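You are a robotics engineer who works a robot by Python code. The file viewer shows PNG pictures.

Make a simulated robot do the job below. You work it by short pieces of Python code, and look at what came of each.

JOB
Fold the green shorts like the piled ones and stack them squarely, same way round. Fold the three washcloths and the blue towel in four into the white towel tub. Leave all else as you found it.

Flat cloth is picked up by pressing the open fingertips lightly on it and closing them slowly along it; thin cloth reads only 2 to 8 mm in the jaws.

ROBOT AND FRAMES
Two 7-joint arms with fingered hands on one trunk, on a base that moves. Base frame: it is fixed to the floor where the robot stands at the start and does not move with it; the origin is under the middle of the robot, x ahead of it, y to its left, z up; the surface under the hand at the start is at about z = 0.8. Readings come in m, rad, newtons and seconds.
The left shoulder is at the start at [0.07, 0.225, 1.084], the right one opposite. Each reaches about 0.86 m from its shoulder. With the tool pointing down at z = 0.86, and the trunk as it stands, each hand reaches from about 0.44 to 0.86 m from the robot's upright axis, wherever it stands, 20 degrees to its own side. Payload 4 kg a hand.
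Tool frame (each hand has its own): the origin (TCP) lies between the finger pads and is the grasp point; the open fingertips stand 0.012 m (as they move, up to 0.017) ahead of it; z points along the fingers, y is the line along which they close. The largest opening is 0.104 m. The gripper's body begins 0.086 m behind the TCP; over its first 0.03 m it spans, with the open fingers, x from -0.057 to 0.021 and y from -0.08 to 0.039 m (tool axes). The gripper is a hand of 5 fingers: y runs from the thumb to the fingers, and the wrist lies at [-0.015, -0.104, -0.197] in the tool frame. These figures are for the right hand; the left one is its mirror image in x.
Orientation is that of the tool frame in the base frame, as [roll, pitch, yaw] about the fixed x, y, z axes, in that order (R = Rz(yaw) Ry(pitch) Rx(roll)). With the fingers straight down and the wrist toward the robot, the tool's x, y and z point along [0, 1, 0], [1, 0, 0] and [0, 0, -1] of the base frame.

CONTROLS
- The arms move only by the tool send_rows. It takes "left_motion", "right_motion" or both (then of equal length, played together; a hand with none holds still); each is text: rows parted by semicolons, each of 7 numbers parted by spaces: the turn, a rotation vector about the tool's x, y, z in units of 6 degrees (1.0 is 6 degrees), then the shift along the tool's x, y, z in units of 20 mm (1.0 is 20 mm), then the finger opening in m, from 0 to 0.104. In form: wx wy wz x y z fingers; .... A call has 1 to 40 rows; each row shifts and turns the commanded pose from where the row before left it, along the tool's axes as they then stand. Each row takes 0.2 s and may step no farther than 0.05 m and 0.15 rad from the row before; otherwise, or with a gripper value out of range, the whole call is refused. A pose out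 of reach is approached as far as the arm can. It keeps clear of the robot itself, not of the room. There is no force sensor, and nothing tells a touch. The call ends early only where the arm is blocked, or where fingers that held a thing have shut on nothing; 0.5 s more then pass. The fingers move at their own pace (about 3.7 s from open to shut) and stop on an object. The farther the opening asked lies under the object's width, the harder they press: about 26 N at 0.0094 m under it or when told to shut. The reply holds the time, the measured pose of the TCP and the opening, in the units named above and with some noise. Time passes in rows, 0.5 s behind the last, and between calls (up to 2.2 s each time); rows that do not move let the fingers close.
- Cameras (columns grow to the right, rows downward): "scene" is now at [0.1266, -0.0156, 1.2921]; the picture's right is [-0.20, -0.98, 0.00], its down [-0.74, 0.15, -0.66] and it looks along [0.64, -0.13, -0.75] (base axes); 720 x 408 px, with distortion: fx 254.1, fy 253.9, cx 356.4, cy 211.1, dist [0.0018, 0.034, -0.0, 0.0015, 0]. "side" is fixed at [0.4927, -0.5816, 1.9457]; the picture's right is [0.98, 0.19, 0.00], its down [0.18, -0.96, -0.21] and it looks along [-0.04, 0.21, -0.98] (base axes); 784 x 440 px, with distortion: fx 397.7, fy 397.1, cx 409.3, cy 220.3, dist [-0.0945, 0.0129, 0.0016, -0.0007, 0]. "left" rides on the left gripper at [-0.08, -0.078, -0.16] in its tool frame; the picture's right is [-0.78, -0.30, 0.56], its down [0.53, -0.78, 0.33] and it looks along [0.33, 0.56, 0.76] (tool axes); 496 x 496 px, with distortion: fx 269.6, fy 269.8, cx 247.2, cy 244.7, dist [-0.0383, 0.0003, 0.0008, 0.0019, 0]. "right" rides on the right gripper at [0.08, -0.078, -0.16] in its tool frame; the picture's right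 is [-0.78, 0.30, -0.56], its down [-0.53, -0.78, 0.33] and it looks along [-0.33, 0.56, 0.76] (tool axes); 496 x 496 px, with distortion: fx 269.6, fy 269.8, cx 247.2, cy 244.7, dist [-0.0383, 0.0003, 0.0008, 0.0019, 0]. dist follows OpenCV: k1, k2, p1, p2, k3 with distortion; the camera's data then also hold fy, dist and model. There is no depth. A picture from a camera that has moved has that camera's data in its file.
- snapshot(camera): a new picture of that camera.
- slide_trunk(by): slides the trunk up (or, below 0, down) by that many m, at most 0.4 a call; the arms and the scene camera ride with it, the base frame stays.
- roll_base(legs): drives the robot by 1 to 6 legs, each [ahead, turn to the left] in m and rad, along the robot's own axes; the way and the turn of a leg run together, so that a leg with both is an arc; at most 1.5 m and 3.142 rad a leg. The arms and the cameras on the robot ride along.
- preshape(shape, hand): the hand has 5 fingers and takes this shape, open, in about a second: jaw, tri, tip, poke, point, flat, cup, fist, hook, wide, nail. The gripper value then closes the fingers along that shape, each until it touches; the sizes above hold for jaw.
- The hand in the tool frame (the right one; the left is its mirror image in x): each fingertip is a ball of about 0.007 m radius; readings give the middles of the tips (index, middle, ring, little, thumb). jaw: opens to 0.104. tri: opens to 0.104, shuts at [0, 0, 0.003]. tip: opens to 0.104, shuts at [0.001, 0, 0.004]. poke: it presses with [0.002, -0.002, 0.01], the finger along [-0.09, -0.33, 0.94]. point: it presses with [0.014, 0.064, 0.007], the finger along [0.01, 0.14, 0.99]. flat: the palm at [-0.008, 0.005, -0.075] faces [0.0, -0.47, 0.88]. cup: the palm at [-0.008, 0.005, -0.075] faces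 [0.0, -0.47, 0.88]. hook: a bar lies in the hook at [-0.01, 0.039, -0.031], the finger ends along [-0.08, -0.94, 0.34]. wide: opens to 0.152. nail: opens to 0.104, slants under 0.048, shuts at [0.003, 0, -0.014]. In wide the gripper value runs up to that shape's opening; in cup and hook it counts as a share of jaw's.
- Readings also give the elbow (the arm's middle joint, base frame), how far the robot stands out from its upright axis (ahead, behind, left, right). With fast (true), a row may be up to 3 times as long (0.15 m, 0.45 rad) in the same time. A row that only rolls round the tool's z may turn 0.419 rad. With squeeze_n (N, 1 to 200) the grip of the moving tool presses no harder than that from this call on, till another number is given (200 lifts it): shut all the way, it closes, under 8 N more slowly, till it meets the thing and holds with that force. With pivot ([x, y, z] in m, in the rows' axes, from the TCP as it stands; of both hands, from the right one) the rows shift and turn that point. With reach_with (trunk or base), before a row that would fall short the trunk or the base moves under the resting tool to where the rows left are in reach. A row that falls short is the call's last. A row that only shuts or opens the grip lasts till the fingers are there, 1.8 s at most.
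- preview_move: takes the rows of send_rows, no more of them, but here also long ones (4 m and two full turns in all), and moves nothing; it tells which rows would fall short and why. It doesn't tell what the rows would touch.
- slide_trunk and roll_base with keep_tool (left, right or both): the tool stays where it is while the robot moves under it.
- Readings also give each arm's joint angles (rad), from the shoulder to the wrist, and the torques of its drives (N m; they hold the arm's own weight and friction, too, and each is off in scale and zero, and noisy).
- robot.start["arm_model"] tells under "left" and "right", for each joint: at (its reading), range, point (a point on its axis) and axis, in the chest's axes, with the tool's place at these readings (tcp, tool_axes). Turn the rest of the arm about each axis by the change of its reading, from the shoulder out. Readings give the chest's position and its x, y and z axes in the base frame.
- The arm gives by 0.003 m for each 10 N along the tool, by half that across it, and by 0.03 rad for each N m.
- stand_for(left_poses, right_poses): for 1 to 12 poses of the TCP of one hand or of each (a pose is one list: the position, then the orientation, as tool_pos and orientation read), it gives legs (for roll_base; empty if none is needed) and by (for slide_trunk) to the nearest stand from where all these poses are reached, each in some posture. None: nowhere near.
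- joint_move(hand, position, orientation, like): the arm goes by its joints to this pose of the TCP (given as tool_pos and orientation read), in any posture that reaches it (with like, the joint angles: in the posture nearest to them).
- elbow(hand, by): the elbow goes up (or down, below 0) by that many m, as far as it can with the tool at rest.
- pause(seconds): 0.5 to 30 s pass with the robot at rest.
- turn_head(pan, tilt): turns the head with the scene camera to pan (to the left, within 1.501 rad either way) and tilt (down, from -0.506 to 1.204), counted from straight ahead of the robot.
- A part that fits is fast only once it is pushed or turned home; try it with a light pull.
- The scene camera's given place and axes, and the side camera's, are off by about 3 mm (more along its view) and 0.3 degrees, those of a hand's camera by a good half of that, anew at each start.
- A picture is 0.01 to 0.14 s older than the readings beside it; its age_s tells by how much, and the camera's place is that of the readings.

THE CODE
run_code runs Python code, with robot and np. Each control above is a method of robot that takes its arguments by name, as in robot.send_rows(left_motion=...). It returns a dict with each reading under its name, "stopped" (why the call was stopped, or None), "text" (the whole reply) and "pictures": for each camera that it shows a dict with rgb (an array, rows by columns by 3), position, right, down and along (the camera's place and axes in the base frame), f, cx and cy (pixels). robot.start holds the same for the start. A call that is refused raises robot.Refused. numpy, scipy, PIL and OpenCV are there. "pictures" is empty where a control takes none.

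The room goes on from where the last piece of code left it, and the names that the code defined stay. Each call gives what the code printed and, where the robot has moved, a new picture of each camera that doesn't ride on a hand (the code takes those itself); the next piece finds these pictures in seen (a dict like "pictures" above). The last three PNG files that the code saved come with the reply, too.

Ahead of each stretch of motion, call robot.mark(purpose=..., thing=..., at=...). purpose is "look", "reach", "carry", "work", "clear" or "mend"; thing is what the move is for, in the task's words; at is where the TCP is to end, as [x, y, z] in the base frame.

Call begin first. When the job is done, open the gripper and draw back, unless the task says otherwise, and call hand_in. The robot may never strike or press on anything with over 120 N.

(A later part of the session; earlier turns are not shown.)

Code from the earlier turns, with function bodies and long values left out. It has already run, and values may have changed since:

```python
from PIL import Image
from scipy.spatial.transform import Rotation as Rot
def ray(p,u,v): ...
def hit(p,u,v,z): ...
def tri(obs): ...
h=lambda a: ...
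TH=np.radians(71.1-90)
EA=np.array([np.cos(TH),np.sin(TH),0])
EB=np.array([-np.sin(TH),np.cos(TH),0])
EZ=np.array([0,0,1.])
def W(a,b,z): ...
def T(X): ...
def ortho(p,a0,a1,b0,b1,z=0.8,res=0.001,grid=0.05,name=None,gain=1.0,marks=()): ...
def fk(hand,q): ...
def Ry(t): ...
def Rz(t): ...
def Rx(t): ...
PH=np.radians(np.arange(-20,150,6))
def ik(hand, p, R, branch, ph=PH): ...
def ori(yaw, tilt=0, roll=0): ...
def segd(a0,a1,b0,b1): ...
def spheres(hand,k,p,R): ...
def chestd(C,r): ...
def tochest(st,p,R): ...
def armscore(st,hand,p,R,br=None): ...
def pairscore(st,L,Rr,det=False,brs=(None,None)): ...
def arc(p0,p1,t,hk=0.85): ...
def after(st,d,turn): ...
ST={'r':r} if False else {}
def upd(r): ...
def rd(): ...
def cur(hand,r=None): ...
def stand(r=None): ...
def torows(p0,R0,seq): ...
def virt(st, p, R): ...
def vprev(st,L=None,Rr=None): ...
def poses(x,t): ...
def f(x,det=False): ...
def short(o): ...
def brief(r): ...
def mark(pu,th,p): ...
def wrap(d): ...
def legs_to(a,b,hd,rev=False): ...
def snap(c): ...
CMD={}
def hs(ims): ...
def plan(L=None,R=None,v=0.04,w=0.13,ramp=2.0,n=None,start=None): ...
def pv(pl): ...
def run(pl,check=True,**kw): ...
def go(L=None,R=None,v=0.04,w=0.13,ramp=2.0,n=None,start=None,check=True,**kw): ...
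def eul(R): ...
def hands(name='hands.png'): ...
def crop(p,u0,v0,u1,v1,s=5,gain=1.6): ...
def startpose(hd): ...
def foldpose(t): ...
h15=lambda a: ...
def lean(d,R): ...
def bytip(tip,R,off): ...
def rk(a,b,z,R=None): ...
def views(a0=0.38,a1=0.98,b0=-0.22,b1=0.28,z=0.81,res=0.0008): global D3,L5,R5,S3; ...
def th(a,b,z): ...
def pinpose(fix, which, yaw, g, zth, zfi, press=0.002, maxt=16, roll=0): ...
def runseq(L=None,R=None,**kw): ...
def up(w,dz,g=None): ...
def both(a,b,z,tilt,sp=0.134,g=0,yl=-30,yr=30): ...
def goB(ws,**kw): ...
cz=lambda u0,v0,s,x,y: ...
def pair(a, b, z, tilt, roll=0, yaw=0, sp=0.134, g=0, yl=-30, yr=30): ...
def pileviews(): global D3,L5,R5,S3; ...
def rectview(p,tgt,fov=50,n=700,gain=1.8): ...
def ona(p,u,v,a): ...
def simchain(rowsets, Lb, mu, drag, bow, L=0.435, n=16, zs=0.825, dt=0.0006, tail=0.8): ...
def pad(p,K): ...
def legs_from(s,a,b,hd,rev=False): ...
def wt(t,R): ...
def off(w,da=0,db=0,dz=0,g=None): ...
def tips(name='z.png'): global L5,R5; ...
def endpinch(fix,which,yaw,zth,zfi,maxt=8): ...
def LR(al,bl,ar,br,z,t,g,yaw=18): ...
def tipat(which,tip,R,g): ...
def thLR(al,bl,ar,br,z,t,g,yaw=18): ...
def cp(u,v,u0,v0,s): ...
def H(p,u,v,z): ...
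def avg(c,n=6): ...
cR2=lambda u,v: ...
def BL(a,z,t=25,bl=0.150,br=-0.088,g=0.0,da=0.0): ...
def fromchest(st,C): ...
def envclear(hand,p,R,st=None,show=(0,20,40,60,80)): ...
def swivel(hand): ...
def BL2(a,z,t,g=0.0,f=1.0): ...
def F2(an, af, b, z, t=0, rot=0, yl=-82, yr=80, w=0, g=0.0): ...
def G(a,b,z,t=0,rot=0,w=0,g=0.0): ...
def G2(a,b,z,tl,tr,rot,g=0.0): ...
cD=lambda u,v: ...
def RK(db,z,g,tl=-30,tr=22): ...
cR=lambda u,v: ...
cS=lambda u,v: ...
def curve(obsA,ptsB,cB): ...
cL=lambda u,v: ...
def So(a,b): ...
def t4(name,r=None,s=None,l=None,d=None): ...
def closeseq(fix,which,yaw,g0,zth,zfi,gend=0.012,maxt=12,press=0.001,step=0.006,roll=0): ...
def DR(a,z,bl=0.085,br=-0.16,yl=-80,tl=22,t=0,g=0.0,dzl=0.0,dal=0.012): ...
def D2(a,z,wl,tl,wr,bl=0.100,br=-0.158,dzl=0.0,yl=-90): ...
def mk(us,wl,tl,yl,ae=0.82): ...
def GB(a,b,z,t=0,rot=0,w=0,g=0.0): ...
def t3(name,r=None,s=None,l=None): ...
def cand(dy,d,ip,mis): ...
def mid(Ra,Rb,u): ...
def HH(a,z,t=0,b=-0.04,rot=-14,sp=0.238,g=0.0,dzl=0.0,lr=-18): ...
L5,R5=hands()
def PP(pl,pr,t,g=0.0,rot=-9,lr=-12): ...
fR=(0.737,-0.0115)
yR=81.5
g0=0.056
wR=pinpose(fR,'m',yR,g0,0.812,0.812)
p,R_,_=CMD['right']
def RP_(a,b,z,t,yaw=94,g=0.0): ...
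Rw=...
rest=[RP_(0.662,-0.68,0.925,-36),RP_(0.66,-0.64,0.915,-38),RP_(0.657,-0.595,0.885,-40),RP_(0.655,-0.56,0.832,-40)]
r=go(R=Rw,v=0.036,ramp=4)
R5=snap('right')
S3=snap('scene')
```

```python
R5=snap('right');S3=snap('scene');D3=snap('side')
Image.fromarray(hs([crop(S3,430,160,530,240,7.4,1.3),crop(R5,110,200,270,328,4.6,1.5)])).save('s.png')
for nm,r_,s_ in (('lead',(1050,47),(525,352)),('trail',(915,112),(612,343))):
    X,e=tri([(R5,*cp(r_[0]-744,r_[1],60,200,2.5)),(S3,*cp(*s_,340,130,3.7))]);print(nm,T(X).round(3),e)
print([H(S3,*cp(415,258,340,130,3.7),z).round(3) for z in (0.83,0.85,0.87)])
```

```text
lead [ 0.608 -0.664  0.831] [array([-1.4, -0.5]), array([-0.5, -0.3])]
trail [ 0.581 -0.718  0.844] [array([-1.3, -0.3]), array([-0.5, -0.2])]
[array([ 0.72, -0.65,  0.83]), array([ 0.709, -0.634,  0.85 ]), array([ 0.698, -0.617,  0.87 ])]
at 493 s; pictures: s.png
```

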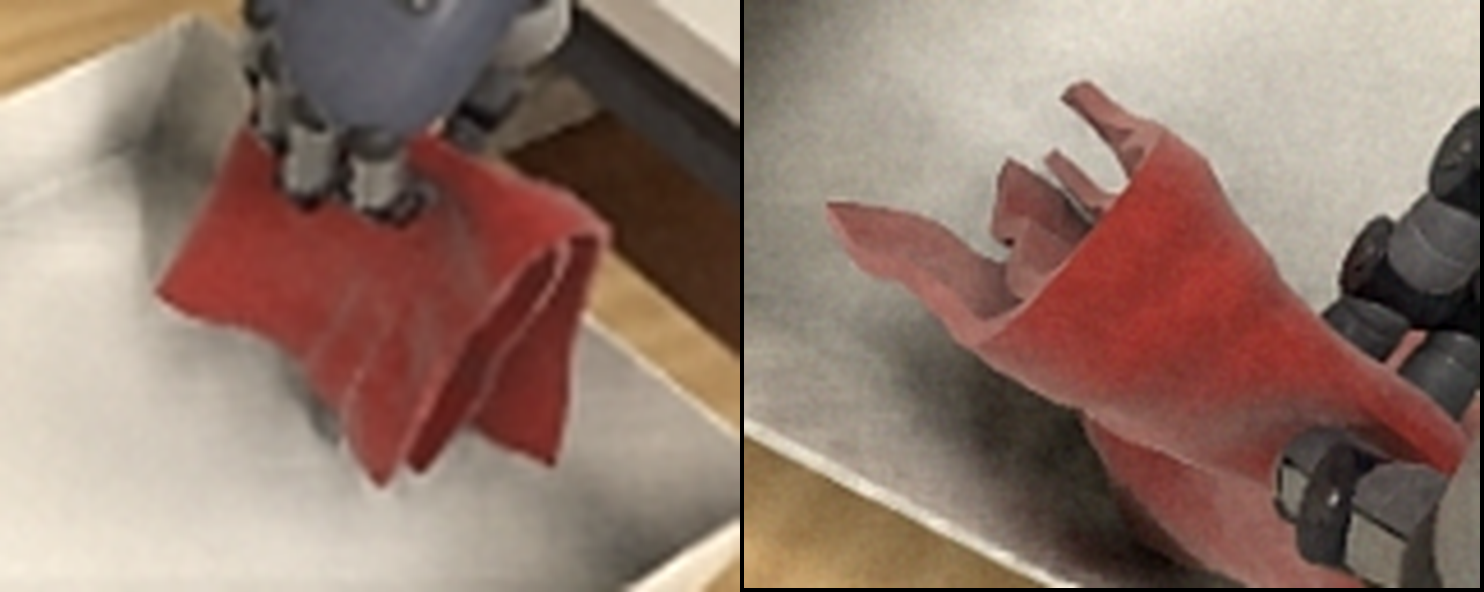

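```python
Rw=[RP_(0.662,-0.683,0.938,-44),RP_(0.662,-0.678,0.921,-48),RP_(0.66,-0.64,0.911,-48),RP_(0.658,-0.60,0.885,-46)]
rest=[RP_(0.656,-0.572,0.855,-43),RP_(0.655,-0.556,0.832,-40)]
print(pv(plan(R=Rw+rest)))
r=go(R=Rw,v=0.018)
R5=snap('right');S3=snap('scene');D3=snap('side')
Image.fromarray(hs([crop(S3,380,150,520,270,5.5,1.3),crop(R5,80,190,330,410,3,1.5)])).save('s.png')
```

```text
(8, ['every row is in reach'])
t 495.2 stopped None stand [0.267, -0.104, -25.427, 1.224]
  left [0.7481, 0.2499, 0.9416] y [0.86, -0.46, 0.23] z [0.23, -0.06, -0.97] g 0.0492 el [0.66, 0.22, 1.4]
     q [-0.658, 2.393, -1.138, 2.154, 1.817, 1.178, 0.124] tq [5.62, 9.88, -0.51, -0.53, -0.06, 1.0, 0.11]
  right [0.6585, -0.6009, 0.8859] y [-0.05, 0.69, -0.72] z [0.05, -0.72, -0.69] g 0.012 el [0.38, -0.63, 1.17]
     q [1.372, 0.703, -1.662, 1.517, 1.276, -1.4, -1.218] tq [25.37, 2.36, 5.63, 0.1, -0.06, 0.27, -0.12]
   err right [0.5, -0.9, 0.9] mm 0.15 deg
at 495 s; pictures: scene, side, s.png
```

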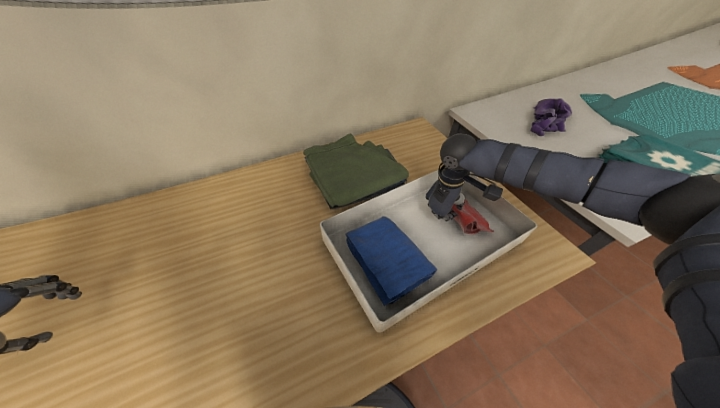

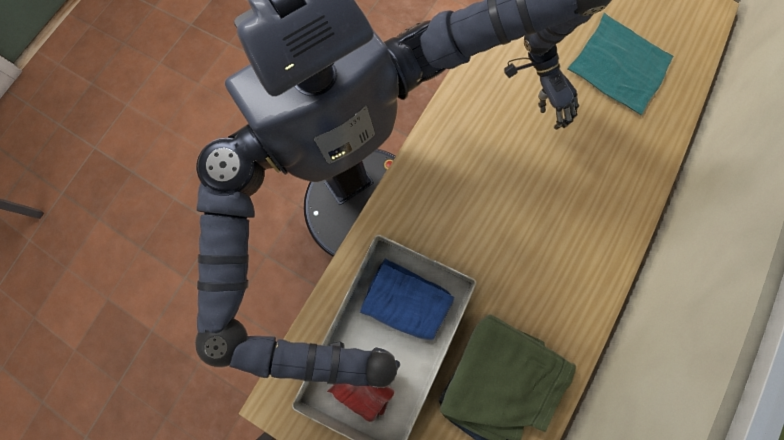

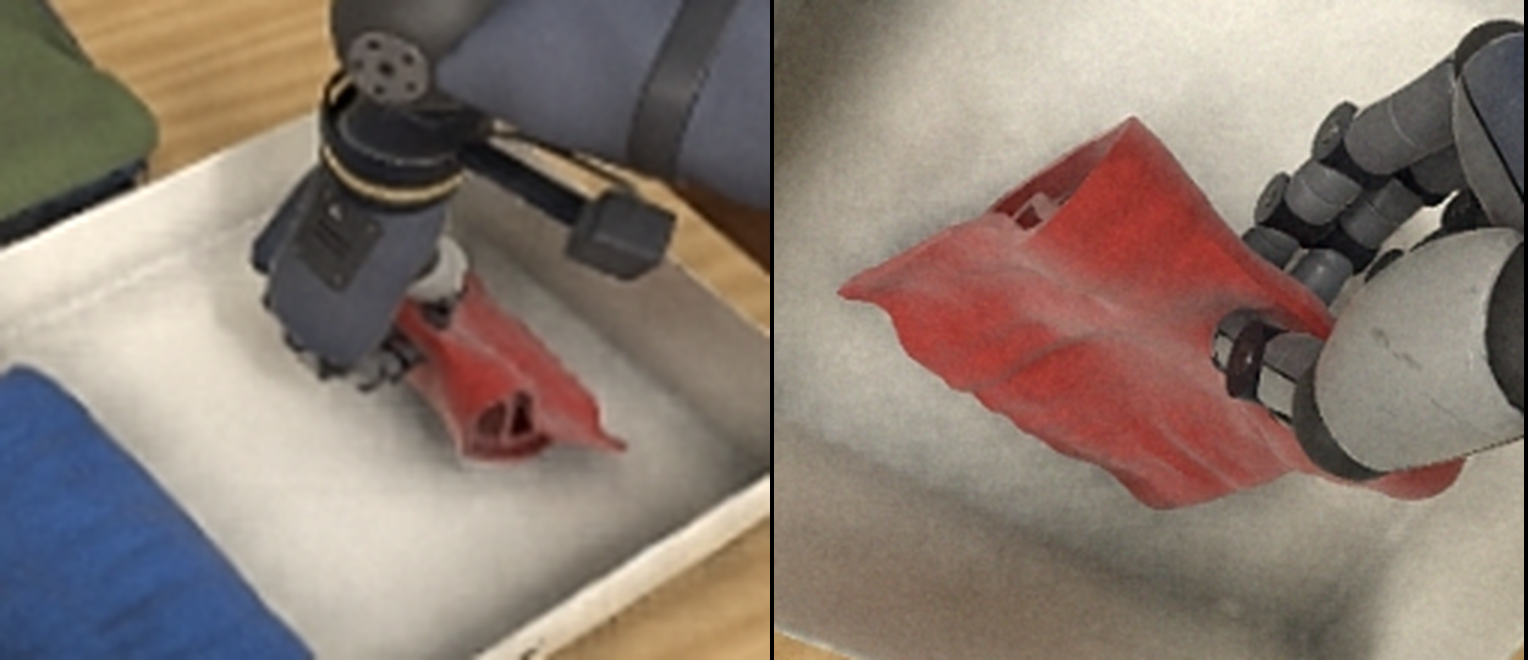

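```python
r=go(R=[RP_(0.656,-0.570,0.855,-44),RP_(0.655,-0.553,0.832,-42)],v=0.018)
R5=snap('right');S3=snap('scene');D3=snap('side')
Image.fromarray(hs([crop(S3,380,150,520,270,5.5,1.3),crop(R5,60,190,330,430,2.75,1.5)])).save('s.png')
```

```text
t 496.9 stopped None stand [0.267, -0.104, -25.427, 1.224]
  left [0.748, 0.25, 0.9415] y [0.86, -0.46, 0.23] z [0.23, -0.06, -0.97] g 0.0492 el [0.66, 0.22, 1.4]
     q [-0.656, 2.395, -1.14, 2.154, 1.817, 1.178, 0.126] tq [5.76, 10.24, -0.04, -0.13, -0.17, 1.02, 0.14]
  right [0.6555, -0.5545, 0.833] y [-0.05, 0.74, -0.67] z [0.05, -0.67, -0.74] g 0.0118 el [0.39, -0.62, 1.14]
     q [1.29, 0.641, -1.693, 1.508, 1.272, -1.309, -1.148] tq [23.86, 2.3, 5.21, 0.78, 0.08, 0.24, -0.06]
   err right [0.5, -1.5, 1.0] mm 0.11 deg
at 497 s; pictures: scene, side, s.png
```

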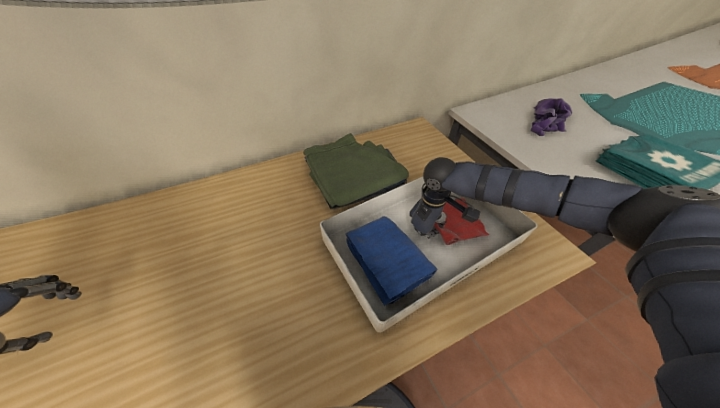

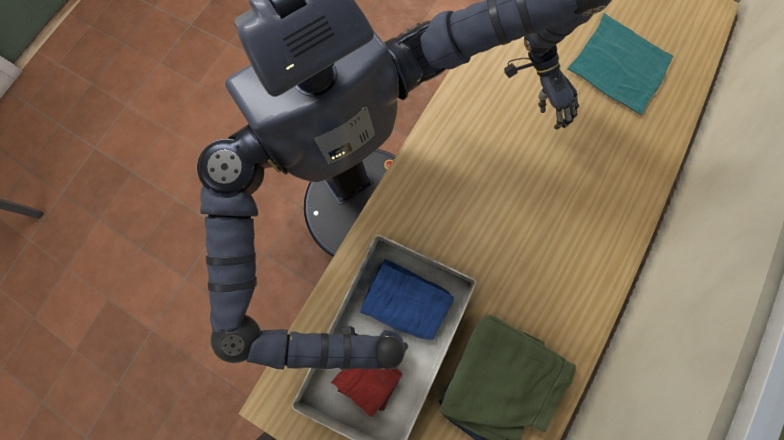

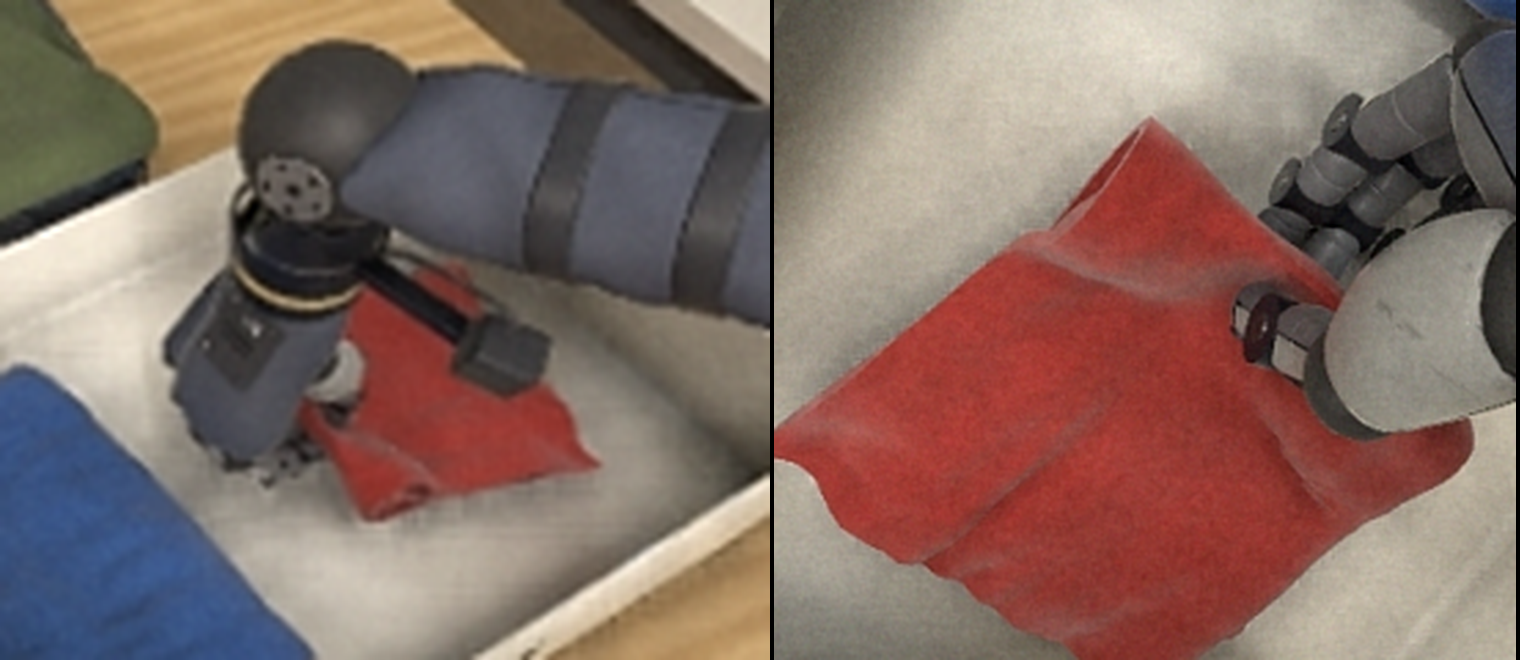

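```python
p,R_,_=CMD['right'];g=0.036
mark('clear','red washcloth',(0.64,-0.45,0.99))
r=runseq(R=[(p+[0,0,0.0],R_,g)]*4)
r=go(R=[(p+[0,0.026,0.018],R_,g),(p+[-0.002,0.05,0.065],ori(88,-34),0.045),((0.635,-0.47,0.99),ori(62,-14),0.05)],v=0.03)
R5=avg('right',3);S3=avg('scene',3);D3=avg('side',4)
Image.fromarray(hs([crop(S3,380,150,520,270,5.5,1.3),ortho(D3,0.53,0.79,-0.72,-0.44,z=0.82,res=0.0004,gain=1.5)])).save('s.png')
Image.fromarray(crop(R5,0,200,400,496,3,1.5)).save('z.png')
```

```text
t 498.6 stopped None stand [0.267, -0.104, -25.427, 1.224]
  left [0.7477, 0.25, 0.9415] y [0.86, -0.46, 0.23] z [0.23, -0.06, -0.97] g 0.0492 el [0.66, 0.22, 1.4]
     q [-0.656, 2.395, -1.14, 2.154, 1.817, 1.178, 0.126] tq [6.0, 9.84, -0.69, -0.05, -0.12, 1.1, 0.13]
  right [0.6554, -0.5547, 0.834] y [-0.05, 0.74, -0.67] z [0.05, -0.67, -0.74] g 0.0352 el [0.39, -0.62, 1.14]
     q [1.292, 0.644, -1.691, 1.51, 1.274, -1.309, -1.148] tq [22.7, 2.24, 4.34, 1.07, 0.22, 0.24, -0.14]
   err right [0.4, -1.7, 2.0] mm 0.04 deg
t 501.1 stopped None stand [0.267, -0.104, -25.423, 1.223]
  left [0.748, 0.2499, 0.9416] y [0.86, -0.46, 0.23] z [0.23, -0.06, -0.97] g 0.0492 el [0.66, 0.22, 1.4]
     q [-0.656, 2.395, -1.14, 2.154, 1.817, 1.178, 0.127] tq [5.25, 10.82, -0.46, -0.74, -0.16, 1.09, 0.15]
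  right [0.6354, -0.471, 0.9904] y [0.45, 0.86, -0.25] z [-0.12, -0.22, -0.97] g 0.0482 el [0.34, -0.65, 1.18]
     q [1.382, 0.85, -1.37, 1.785, 1.691, -1.33, -0.625] tq [22.8, 1.68, 5.38, 0.02, 0.32, 0.6, -0.14]
   err right [0.4, -1.0, 0.4] mm 0.3 deg
at 501 s; pictures: scene, side, s.png, z.png
```

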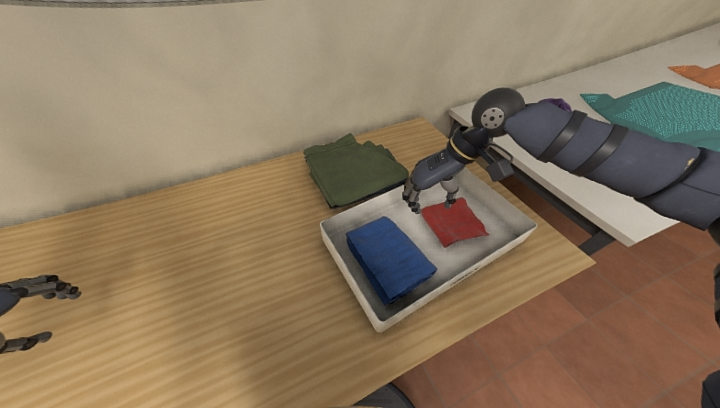

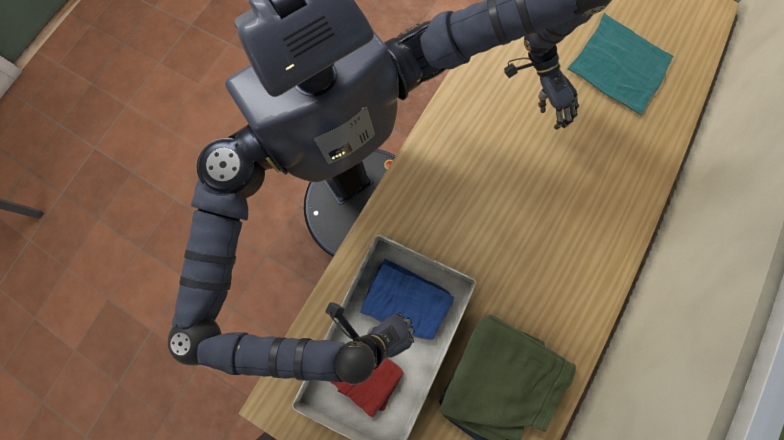

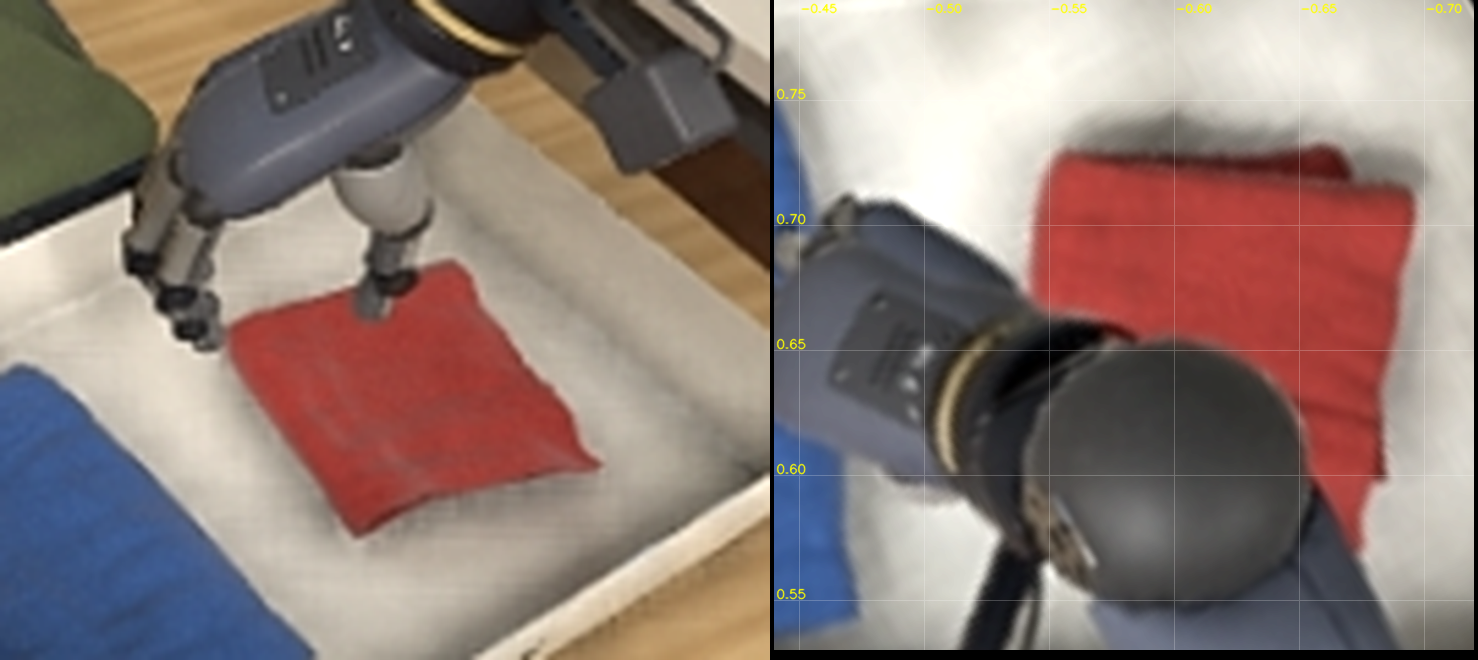

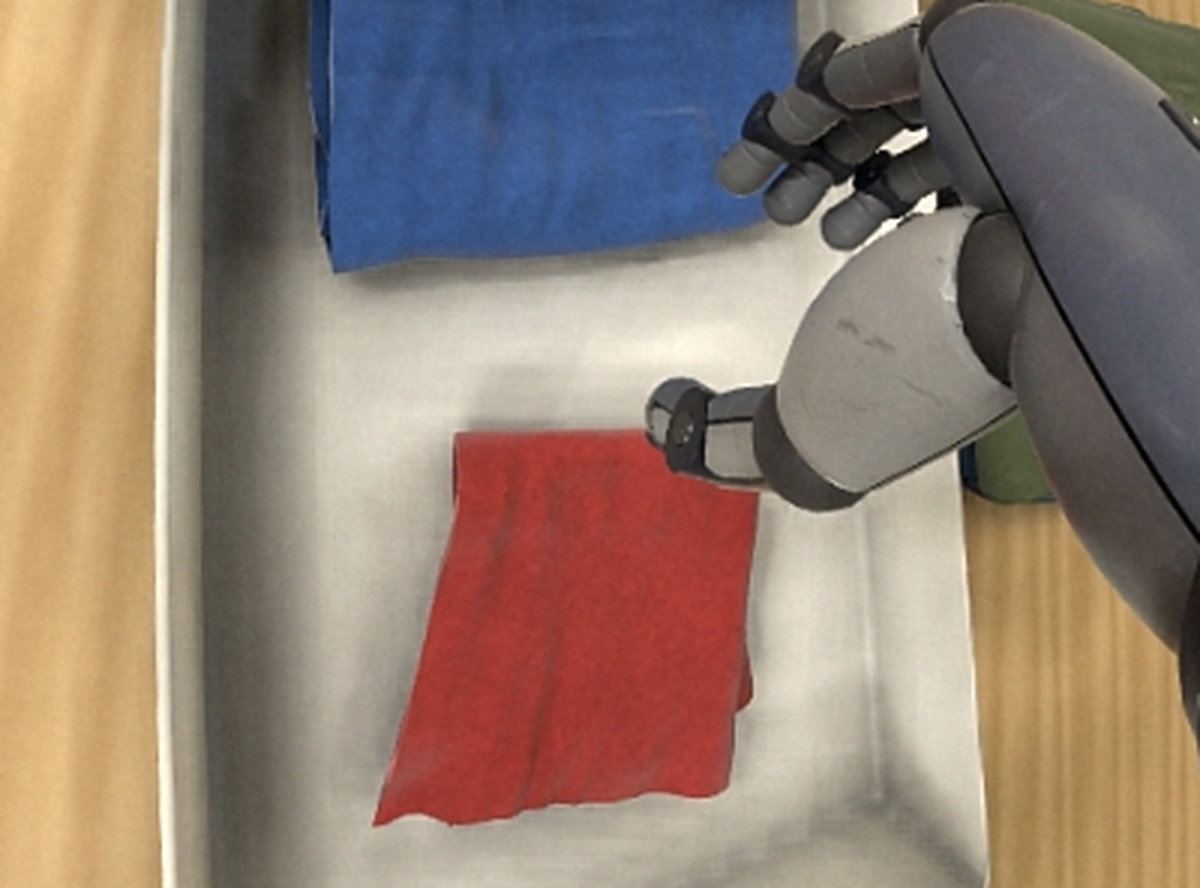

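```python
def MP(a,b,z,rot=0,t=0,sp=0.196,g=0.0,spl=12,rl=5):
    Q=Rz(np.radians(rot));c=np.array([a,b,z]);h=Q@np.array([0,sp/2,0])
    return [(c+h,Q@wt(t,ori(-spl,0,-rl)),g),(c-h,Q@wt(t,ori(spl,0,rl)),g)]
def ps(st,s,**k): return pairscore(st,(np.array(s[0][0]),s[0][1]),(np.array(s[1][0]),s[1][1]),**k)
TE={'pin':MP(0.888,0.664,0.815,-5),'up':MP(0.83,0.66,0.97,-5),'touch':MP(0.75,0.655,0.925,-3,40),'lay':MP(0.61,0.655,0.83,-3,42)}
PK={'pin':MP(0.568,0.995,0.815,0),'up':MP(0.568,0.995,0.96,0),'touch':MP(0.56,0.995,0.925,0,-38),'lay':MP(0.69,0.995,0.83,0,-40),'touch2':MP(0.72,0.995,0.925,0,40),'lay2':MP(0.58,0.995,0.83,0,42)}
def DP(z,al=0.63,ar=0.66,bl=0.995,br=0.655): return [((al,bl,z),ori(-90),0),((ar,br,z),ori(87),0)]
DD={'pin':DP(0.815),'up':DP(1.0)}
for a0,b0 in ((0.16,0.83),(0.2,0.83),(0.16,0.78),(0.2,0.76)):
  for zc in (1.224,1.18):
    for nm,D,hs_ in (('teal',TE,(-20,-10,0)),('pink',PK,(0,10,20)),('both',DD,(0,10,20))):
        for hd in hs_:
            sc={k:round(float(ps((a0,b0,hd,zc),v)),3) for k,v in D.items()}
            print(a0,b0,zc,nm,hd,list(sc.values()))
```

```text
0.16 0.83 1.224 teal -20 [-1.0, 0.04, 0.04, 0.036]
0.16 0.83 1.224 teal -10 [0.015, 0.04, 0.04, 0.04]
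0.16 0.83 1.224 teal 0 [-1.0, 0.04, 0.04, 0.04]
0.16 0.83 1.224 pink 0 [0.04, 0.022, 0.04, 0.035, 0.04, 0.009]
0.16 0.83 1.224 pink 10 [0.04, 0.04, 0.04, 0.04, 0.04, 0.008]
0.16 0.83 1.224 pink 20 [0.04, 0.025, 0.04, 0.027, 0.04, 0.0]
0.16 0.83 1.224 both 0 [0.127, 0.133]
0.16 0.83 1.224 both 10 [0.102, 0.115]
0.16 0.83 1.224 both 20 [0.071, 0.086]
0.16 0.83 1.18 teal -20 [-1.0, 0.04, 0.04, 0.036]
0.16 0.83 1.18 teal -10 [0.04, 0.04, 0.04, 0.04]
0.16 0.83 1.18 teal 0 [-1.0, 0.04, 0.04, 0.04]
0.16 0.83 1.18 pink 0 [0.04, 0.016, 0.04, 0.04, 0.04, 0.009]
0.16 0.83 1.18 pink 10 [0.04, 0.04, 0.04, 0.04, 0.04, 0.008]
0.16 0.83 1.18 pink 20 [0.04, 0.019, 0.04, 0.04, 0.04, 0.0]
0.16 0.83 1.18 both 0 [0.132, 0.133]
0.16 0.83 1.18 both 10 [0.107, 0.115]
0.16 0.83 1.18 both 20 [0.077, 0.086]
0.2 0.83 1.224 teal -20 [0.014, 0.04, 0.04, -0.001]
0.2 0.83 1.224 teal -10 [0.04, 0.04, 0.04, 0.006]
0.2 0.83 1.224 teal 0 [0.021, 0.04, 0.04, 0.007]
0.2 0.83 1.224 pink 0 [0.04, -1.0, 0.04, 0.04, 0.04, -0.031]
0.2 0.83 1.224 pink 10 [0.04, 0.02, 0.04, 0.04, 0.04, -0.031]
0.2 0.83 1.224 pink 20 [0.04, 0.009, 0.04, 0.04, 0.04, -0.037]
0.2 0.83 1.224 both 0 [0.136, 0.102]
0.2 0.83 1.224 both 10 [0.112, 0.095]
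0.2 0.83 1.224 both 20 [0.083, 0.073]
0.2 0.83 1.18 teal -20 [0.04, 0.04, 0.04, -0.001]
0.2 0.83 1.18 teal -10 [0.04, 0.04, 0.04, 0.006]
0.2 0.83 1.18 teal 0 [0.031, 0.04, 0.04, 0.007]
0.2 0.83 1.18 pink 0 [0.03, -1.0, 0.04, 0.04, 0.04, -0.031]
0.2 0.83 1.18 pink 10 [0.04, 0.014, 0.04, 0.04, 0.04, -0.031]
0.2 0.83 1.18 pink 20 [0.04, 0.003, 0.04, 0.04, 0.04, -0.037]
0.2 0.83 1.18 both 0 [0.129, 0.101]
0.2 0.83 1.18 both 10 [0.117, 0.094]
0.2 0.83 1.18 both 20 [0.088, 0.073]
0.16 0.78 1.224 teal -20 [-1.0, 0.04, 0.04, 0.019]
0.16 0.78 1.224 teal -10 [0.023, 0.04, 0.04, 0.037]
0.16 0.78 1.224 teal 0 [-1.0, 0.04, 0.04, 0.04]
0.16 0.78 1.224 pink 0 [0.036, 0.036, 0.04, 0.016, 0.039, 0.009]
0.16 0.78 1.224 pink 10 [0.04, 0.04, 0.04, 0.04, 0.04, 0.017]
0.16 0.78 1.224 pink 20 [0.04, 0.04, 0.04, 0.01, 0.04, 0.018]
0.16 0.78 1.224 both 0 [0.117, 0.129]
0.16 0.78 1.224 both 10 [0.112, 0.121]
0.16 0.78 1.224 both 20 [0.081, 0.095]
0.16 0.78 1.18 teal -20 [-1.0, 0.04, 0.04, 0.019]
0.16 0.78 1.18 teal -10 [0.04, 0.04, 0.04, 0.037]
0.16 0.78 1.18 teal 0 [0.024, 0.04, 0.04, 0.04]
0.16 0.78 1.18 pink 0 [0.04, 0.031, 0.04, 0.023, 0.04, 0.009]
0.16 0.78 1.18 pink 10 [0.04, 0.04, 0.04, 0.04, 0.04, 0.017]
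0.16 0.78 1.18 pink 20 [0.04, 0.04, 0.04, 0.033, 0.04, 0.017]
0.16 0.78 1.18 both 0 [0.122, 0.13]
0.16 0.78 1.18 both 10 [0.117, 0.12]
0.16 0.78 1.18 both 20 [0.086, 0.095]
0.2 0.76 1.224 teal -20 [0.022, 0.04, 0.04, -0.025]
0.2 0.76 1.224 teal -10 [0.04, 0.04, 0.04, -0.006]
0.2 0.76 1.224 teal 0 [0.04, 0.04, 0.04, 0.007]
0.2 0.76 1.224 pink 0 [0.025, 0.021, 0.04, 0.02, 0.03, -0.031]
0.2 0.76 1.224 pink 10 [0.04, 0.04, 0.04, 0.04, 0.04, -0.019]
0.2 0.76 1.224 pink 20 [0.04, 0.04, 0.04, 0.04, 0.04, -0.013]
0.2 0.76 1.224 both 0 [0.121, 0.113]
0.2 0.76 1.224 both 10 [0.126, 0.089]
0.2 0.76 1.224 both 20 [0.096, 0.064]
0.2 0.76 1.18 teal -20 [0.034, 0.04, 0.04, -0.025]
0.2 0.76 1.18 teal -10 [0.04, 0.04, 0.04, -0.006]
0.2 0.76 1.18 teal 0 [0.04, 0.04, 0.04, 0.007]
0.2 0.76 1.18 pink 0 [0.029, 0.016, 0.04, 0.026, 0.035, -0.031]
0.2 0.76 1.18 pink 10 [0.04, 0.035, 0.04, 0.04, 0.04, -0.019]
0.2 0.76 1.18 pink 20 [0.04, 0.04, 0.04, 0.04, 0.04, -0.013]
0.2 0.76 1.18 both 0 [0.125, 0.112]
0.2 0.76 1.18 both 10 [0.117, 0.089]
0.2 0.76 1.18 both 20 [0.094, 0.064]
at 501 s; pictures: none, as the robot has not moved
```

```python
def fk(hand,q):
    am=robot.start['arm_model'][hand];P=[np.array(x,float) for x in am['point']];A=[np.array(x,float) for x in am['axis']]
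    tcp=np.array(am['tcp'],float);Rt=np.array(am['tool_axes'],float).T
    for j in range(6,-1,-1):
        Q=Rot.from_rotvec(A[j]/np.linalg.norm(A[j])*(q[j]-am['at'][j])).as_matrix()
        tcp=P[j]+Q@(tcp-P[j]);Rt=Q@Rt
        for k in range(j+1,7): P[k]=P[j]+Q@(P[k]-P[j])
    return tcp,Rt,P
st=stand()
def rob(ah,lf,z,R,st=None):
    st=st or stand();Q=Rz(np.radians(st[2]));return np.array([st[0],st[1],0])+Q@np.array([ah,lf,z]),Q@R
pT,RT=rob(0.55,0.17,1.0,ori(-14,6,-5))
sc,C,rad,k=armscore(st,'left',pT,RT)
for deg in (40,52,64,76):
    i=np.argmin(abs(np.degrees(PH)-deg));print(deg,sc[i].round(3),k['q'][i].round(2))
q0=np.array(ST['r']['left_joints'] if 'left_joints' in ST['r'] else [ -0.656,2.395,-1.14,2.154,1.817,1.178,0.127]);q1=k['q'][np.argmin(abs(np.degrees(PH)-58))]
for u in np.linspace(0,1,9):
    tcp,Rt,P=fk('left',q0+(q1-q0)*u);cam=tcp+Rt@np.array([-0.08,-0.078,-0.16])
    print(round(u,2),fromchest(st,np.array([tcp,P[3],P[5],cam])).round(2).tolist())
```

```text
40 0.082 [ 0.61  0.57 -0.43  2.04  0.65 -1.53  0.46]
52 0.095 [ 0.72  0.72 -0.61  2.04  0.74 -1.41  0.6 ]
64 0.095 [ 0.88  0.85 -0.84  2.04  0.81 -1.28  0.74]
76 0.095 [ 1.11  0.95 -1.14  2.04  0.87 -1.14  0.87]
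0.0 [[0.75, 0.25, 0.94], [0.66, 0.22, 1.4], [0.62, 0.32, 1.11], [0.61, 0.22, 1.07]]
0.12 [[0.72, 0.21, 0.89], [0.63, 0.28, 1.38], [0.62, 0.31, 1.07], [0.6, 0.2, 1.05]]
0.25 [[0.7, 0.15, 0.85], [0.6, 0.33, 1.34], [0.63, 0.27, 1.03], [0.61, 0.17, 1.03]]
0.38 [[0.7, 0.09, 0.83], [0.58, 0.36, 1.28], [0.66, 0.22, 1.01], [0.62, 0.12, 1.01]]
0.5 [[0.71, 0.02, 0.83], [0.58, 0.36, 1.22], [0.69, 0.16, 1.0], [0.64, 0.07, 1.01]]
0.62 [[0.73, -0.04, 0.84], [0.59, 0.35, 1.15], [0.72, 0.1, 1.02], [0.67, 0.01, 1.02]]
0.75 [[0.77, -0.1, 0.87], [0.62, 0.31, 1.11], [0.74, 0.03, 1.05], [0.69, -0.06, 1.05]]
0.88 [[0.81, -0.15, 0.93], [0.65, 0.26, 1.07], [0.76, -0.03, 1.11], [0.71, -0.12, 1.09]]
1.0 [[0.84, -0.19, 1.0], [0.69, 0.19, 1.06], [0.76, -0.08, 1.18], [0.72, -0.18, 1.16]]
at 501 s; pictures: none, as the robot has not moved
```

```python
RT=np.stack([EA,EB,EZ],1);print(np.degrees(TH),RT.round(4),cur('left')[0],cur('right')[0],stand())
print([k for k in ST['r'].keys()])
st=stand();q0=np.array(ST['r']['left_joints']) if 'left_joints' in ST['r'] else q0
for tgt in ((0.52,0.24,1.04),(0.50,0.28,1.06),(0.48,0.30,1.1)):
    pT,RTr=rob(*tgt,ori(-10,0,-5))
    sc,C,rad,k=armscore(st,'left',pT,RTr);q1=k['q'][np.argmin(abs(np.degrees(PH)-64))]
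    zs=[fromchest(st,fk('left',q0+(q1-q0)*u)[0][None])[0] for u in np.linspace(0,1,9)]
    print(tgt,sc.max().round(3),q1.round(2),[round(z[2],2) for z in zs])
```

```text
-18.90000000000001 [[ 0.9461  0.3239  0.    ]
 [-0.3239  0.9461  0.    ]
 [ 0.      0.      1.    ]] [0.74799403 0.24985937 0.9416    ] [ 0.6354137  -0.47097065  0.9904    ] (np.float64(0.2672145911753495), np.float64(-0.1043717024053494), np.float64(-25.423389407431422), np.float64(1.2233))
['stopped', 'text', 't', 'left_tool_pos', 'left_orientation', 'left_opening', 'left_shape', 'left_fingertips', 'left_joint angles', 'left_joint torques', 'left_elbow', 'right_tool_pos', 'right_orientation', 'right_opening', 'right_shape', 'right_fingertips', 'right_joint angles', 'right_joint torques', 'right_elbow', "right joints allow a turn about the tool's z of", 'trunk travel left (down, up)', 'robot x, y, heading', 'stands out', 'chest position', 'chest axes', 'head pan, tilt', 'pictures']
(0.52, 0.24, 1.04) 0.087 [ 0.87  1.   -0.67  2.08  1.03 -1.43  0.68] [np.float64(0.94), np.float64(0.9), np.float64(0.87), np.float64(0.86), np.float64(0.86), np.float64(0.88), np.float64(0.91), np.float64(0.97), np.float64(1.04)]
(0.5, 0.28, 1.06) 0.08 [ 0.77  1.11 -0.5   2.11  1.14 -1.43  0.6 ] [np.float64(0.94), np.float64(0.9), np.float64(0.88), np.float64(0.87), np.float64(0.88), np.float64(0.9), np.float64(0.94), np.float64(0.99), np.float64(1.06)]
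(0.48, 0.3, 1.1) 0.076 [ 0.81  1.19 -0.42  2.13  1.28 -1.48  0.58] [np.float64(0.94), np.float64(0.9), np.float64(0.88), np.float64(0.88), np.float64(0.9), np.float64(0.93), np.float64(0.98), np.float64(1.03), np.float64(1.1)]
at 501 s; pictures: none, as the robot has not moved
```

```python
st=stand()
pR_,RR_=rob(0.53,-0.17,1.02,ori(12,0,5));pT,RTr=rob(0.51,0.22,1.03,ori(-12,0,-5))
mark('reach','teal washcloth',(0.888,0.664,0.86))
pl,Rl=CMD['left'][:2]
r=go(L=[(pl+[0.01,-0.02,0.075],Rl,0.056)],R=[(pR_,RR_,0.056)])
sc,C,rad,k=armscore(stand(),'left',pT,RTr);q1=k['q'][np.argmin(abs(np.degrees(PH)-64))];q0=np.array(r['left_joint angles'])
print([fromchest(st,fk('left',q0+(q1-q0)*u)[0][None])[0].round(2).tolist() for u in np.linspace(0,1,7)])
r=robot.joint_move(hand='left',position=W(*pT).tolist(),orientation=eul(RTr),like=q1.tolist());upd(r);CMD.clear();brief(r)
print(r['stands out'])
```

```text
t 504.2 stopped None stand [0.267, -0.104, -25.427, 1.224]
  left [0.7582, 0.2298, 1.0161] y [0.85, -0.47, 0.23] z [0.23, -0.06, -0.97] g 0.0552 el [0.56, 0.23, 1.48]
     q [-0.162, 2.529, -1.241, 2.248, 1.611, 0.805, 0.269] tq [3.0, 11.03, 1.37, -2.39, -0.02, 1.02, 0.1]
  right [0.6729, -0.4861, 1.0209] y [0.97, -0.23, 0.0] z [0.02, 0.08, -1.0] g 0.0542 el [0.3, -0.66, 1.19]
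     q [1.356, 0.965, -1.34, 2.058, 1.03, -1.203, 0.955] tq [21.39, 2.3, 4.94, 0.2, -0.37, 0.73, -0.07]
   err left [-1.8, -0.2, 1.1] mm 0.29 deg
   err right [0.0, -0.7, 0.9] mm 0.17 deg
[[0.76, 0.23, 1.02], [0.74, 0.18, 0.95], [0.74, 0.12, 0.91], [0.75, 0.05, 0.9], [0.78, -0.02, 0.92], [0.81, -0.08, 0.96], [0.82, -0.12, 1.03]]
t 507.9 stopped None stand [0.267, -0.104, -25.427, 1.224]
  left [0.8226, -0.1252, 1.0302] y [0.8, -0.61, 0.0] z [-0.05, -0.07, -1.0] g 0.0552 el [0.68, 0.24, 1.1]
     q [0.845, 0.967, -0.677, 2.121, 1.0, -1.433, 0.698] tq [11.49, 5.19, 6.16, 1.84, -0.77, 0.61, 0.04]
  right [0.6732, -0.4865, 1.0208] y [0.97, -0.23, 0.0] z [0.02, 0.08, -1.0] g 0.0542 el [0.3, -0.66, 1.19]
     q [1.356, 0.965, -1.34, 2.056, 1.03, -1.203, 0.953] tq [20.23, 3.17, 5.57, 0.28, -0.35, 0.86, -0.1]
[0.6, 0.27, 0.57, 0.56]
at 508 s; pictures: scene, side
```

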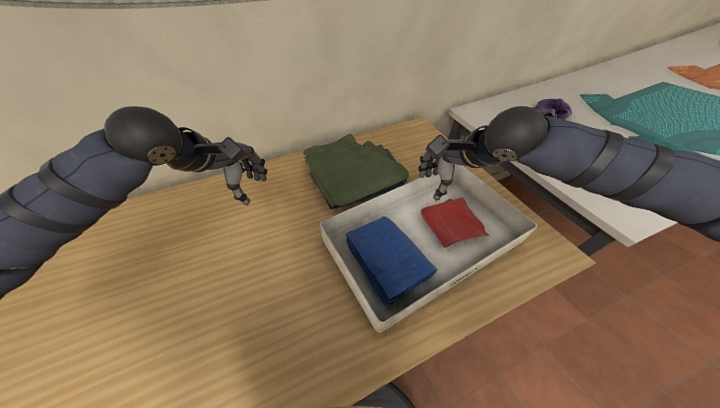

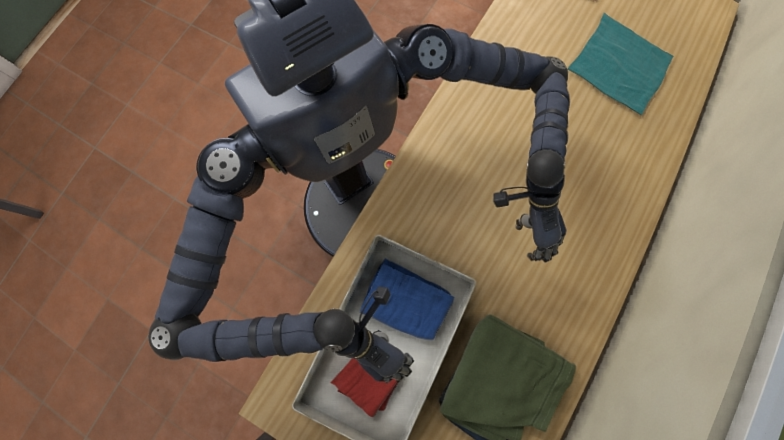

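```python
s=stand()
r=robot.roll_base(legs=[[-0.205,float(np.radians(-90-s[2]))]]);upd(r);CMD.clear();print(r['stopped'],np.round(stand(),3))
s=stand();tgt=np.array([0.175,0.80])
dv=tgt-np.array(s[:2]);dr=wrap(np.degrees(np.arctan2(dv[1],dv[0]))+180);turn=2*wrap(dr-s[2]);L=-np.linalg.norm(dv)
print(dr,turn,L)
r=robot.roll_base(legs=[[float(L),float(np.radians(turn))],[0,float(np.radians(-10-(s[2]+turn)))]]);upd(r);CMD.clear();print(r['stopped'],np.round(stand(),3))
```

```text
None [ 1.6300e-01  6.3000e-02 -9.1251e+01  1.2240e+00]
-90.95599369061688 0.5900262934009675 -0.7372104298291591
None [  0.173   0.802 -11.152   1.224]
at 519 s; pictures: scene, side
```

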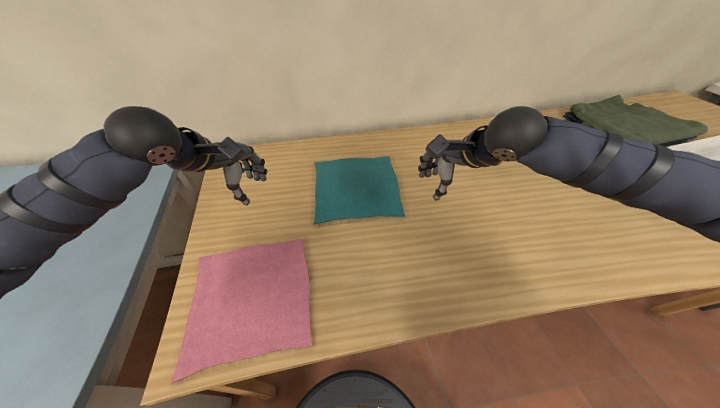

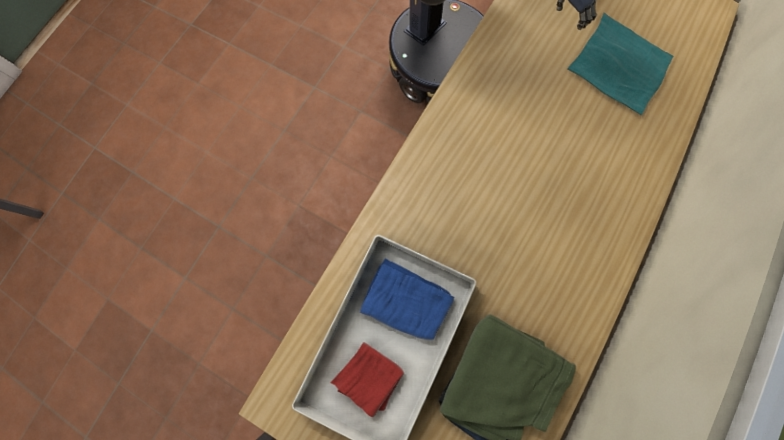

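```python
S3=avg('scene',4);D3=avg('side',4);L5,R5=snap('left'),snap('right')
Image.fromarray(hs([ortho(S3,0.38,1.1,0.45,1.2,z=0.802,res=0.0009,gain=1.3),ortho(R5,0.68,1.1,0.45,0.88,z=0.802,res=0.0007,gain=1.6)])).save('o1.png')
Image.fromarray(hs([ortho(L5,0.68,1.1,0.45,0.88,z=0.802,res=0.0006,gain=1.3),ortho(D3,0.68,1.1,0.45,0.88,z=0.802,res=0.0006,gain=1.3)])).save('o2.png')
st=stand()
for zc in (1.224,1.19): print(zc,{k:round(float(ps((*st[:3],zc),v)),3) for k,v in TE.items()})
```

```text
1.224 {'pin': 0.036, 'up': 0.04, 'touch': 0.04, 'lay': 0.027}
1.19 {'pin': 0.04, 'up': 0.04, 'touch': 0.04, 'lay': 0.027}
at 519 s; pictures: o1.png, o2.png
```

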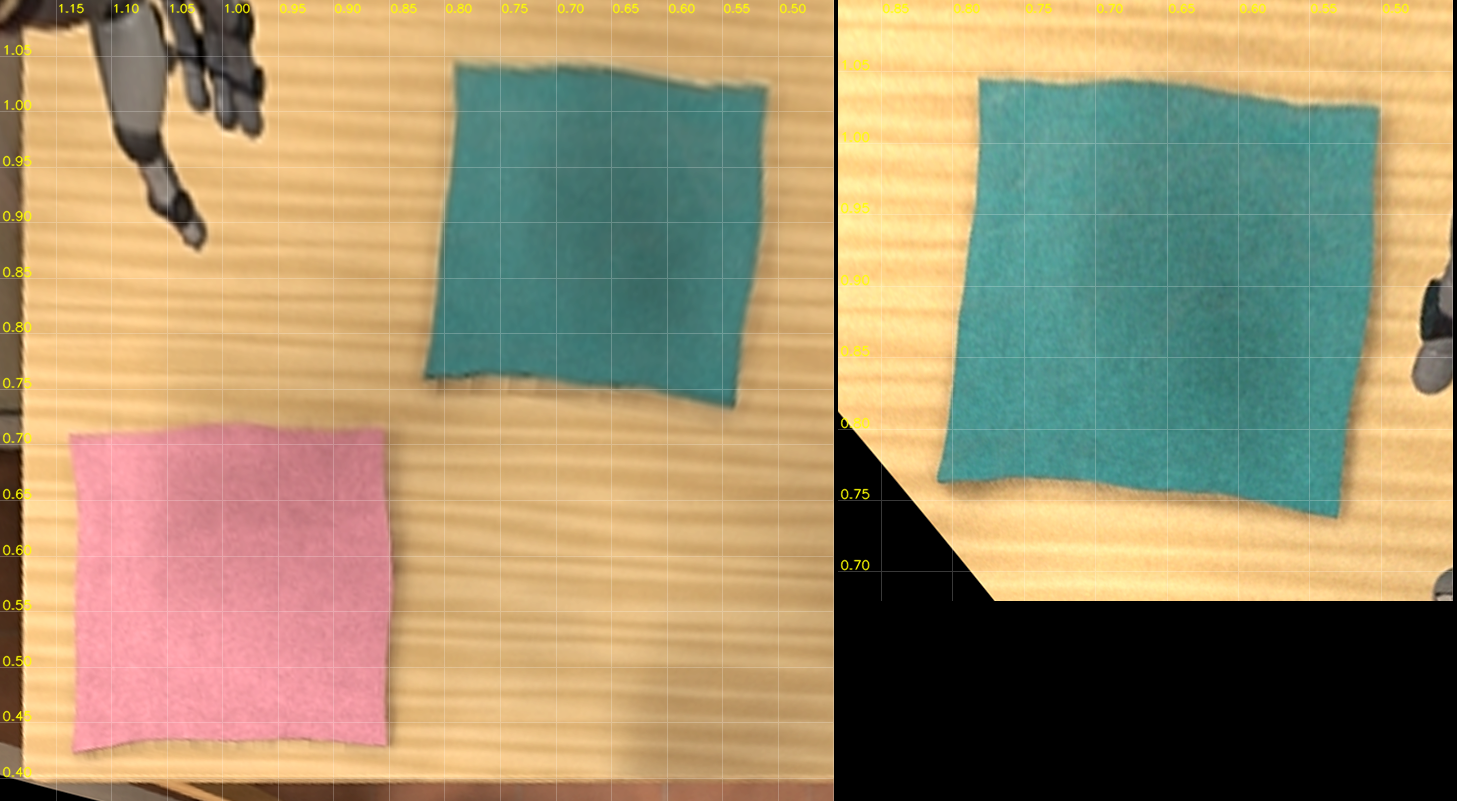

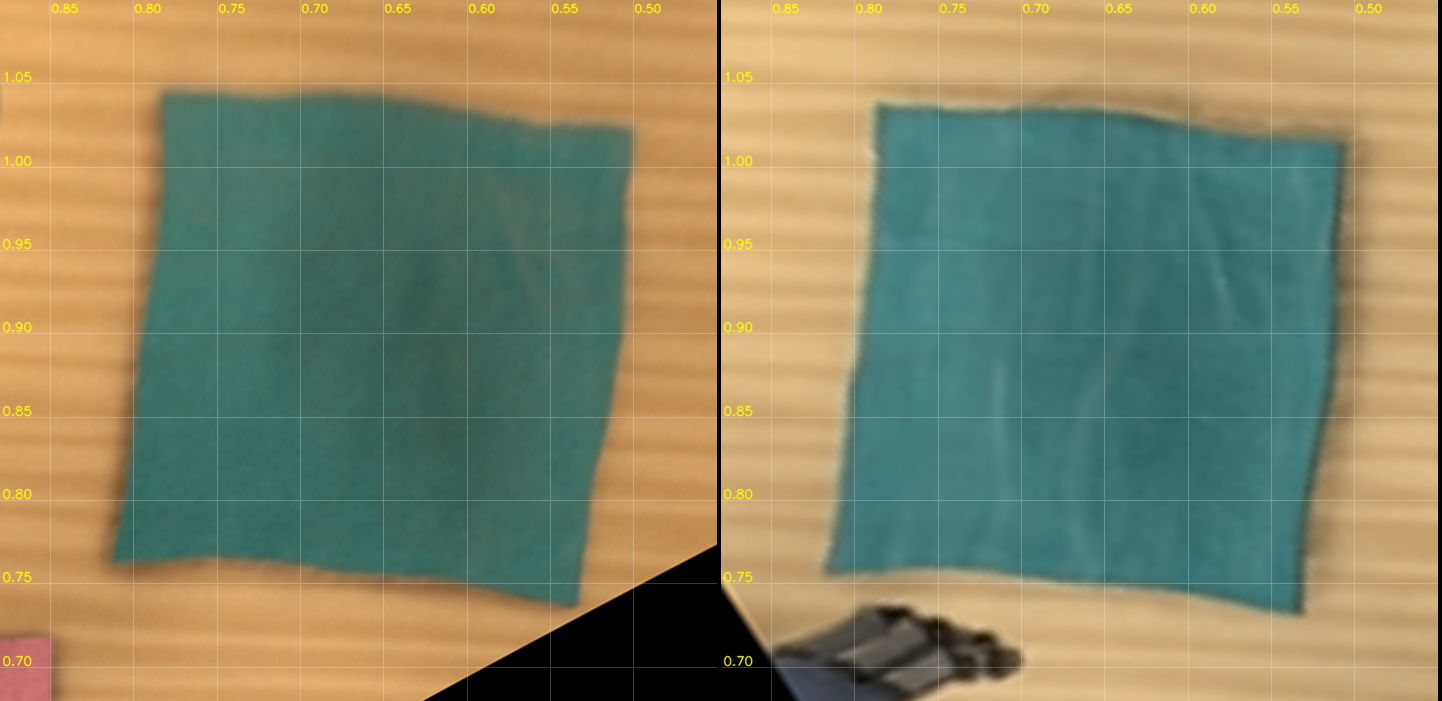

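```python
fL=(0.9015,0.750);fR=(0.886,0.554);yL=-4.5-12;yR=-4.5+12;g0=0.056
wL=pinpose(fL,'m',yL,g0,0.8095,0.8105,roll=-5);wR=pinpose(fR,'m',yR,g0,0.8095,0.8105,roll=5)
mark('reach','teal washcloth',wR[0])
r=go(L=[off(wL,-0.015,0.012,0.07,g0),up(wL,0.018),wL],R=[off(wR,-0.015,-0.002,0.07,g0),up(wR,0.018),wR],v=0.036,ramp=3)
L5,R5=hands()
```

```text
t 522.1 stopped None stand [0.172, 0.803, -11.193, 1.225]
  left [0.9012, 0.7494, 0.8144] y [0.96, -0.29, 0.03] z [0.0, -0.09, -1.0] g 0.0554 el [0.56, 1.0, 1.04]
     q [0.946, 0.18, -0.935, 0.857, 0.555, -0.853, 0.534] tq [15.46, -0.73, 3.13, 4.96, -0.33, 0.35, 0.14]
  right [0.886, 0.5537, 0.8146] y [0.99, 0.13, 0.03] z [0.02, 0.09, -1.0] g 0.0548 el [0.49, 0.47, 1.09]
     q [1.141, 0.173, -1.304, 0.553, 1.251, -0.632, 0.042] tq [26.84, 1.11, 1.76, 2.97, 0.05, 0.62, -0.04]
   err left [-0.5, -0.8, 2.9] mm 0.32 deg
   err right [-0.2, -0.1, 3.1] mm 0.23 deg
at 522 s; pictures: scene, side, hands.png
```

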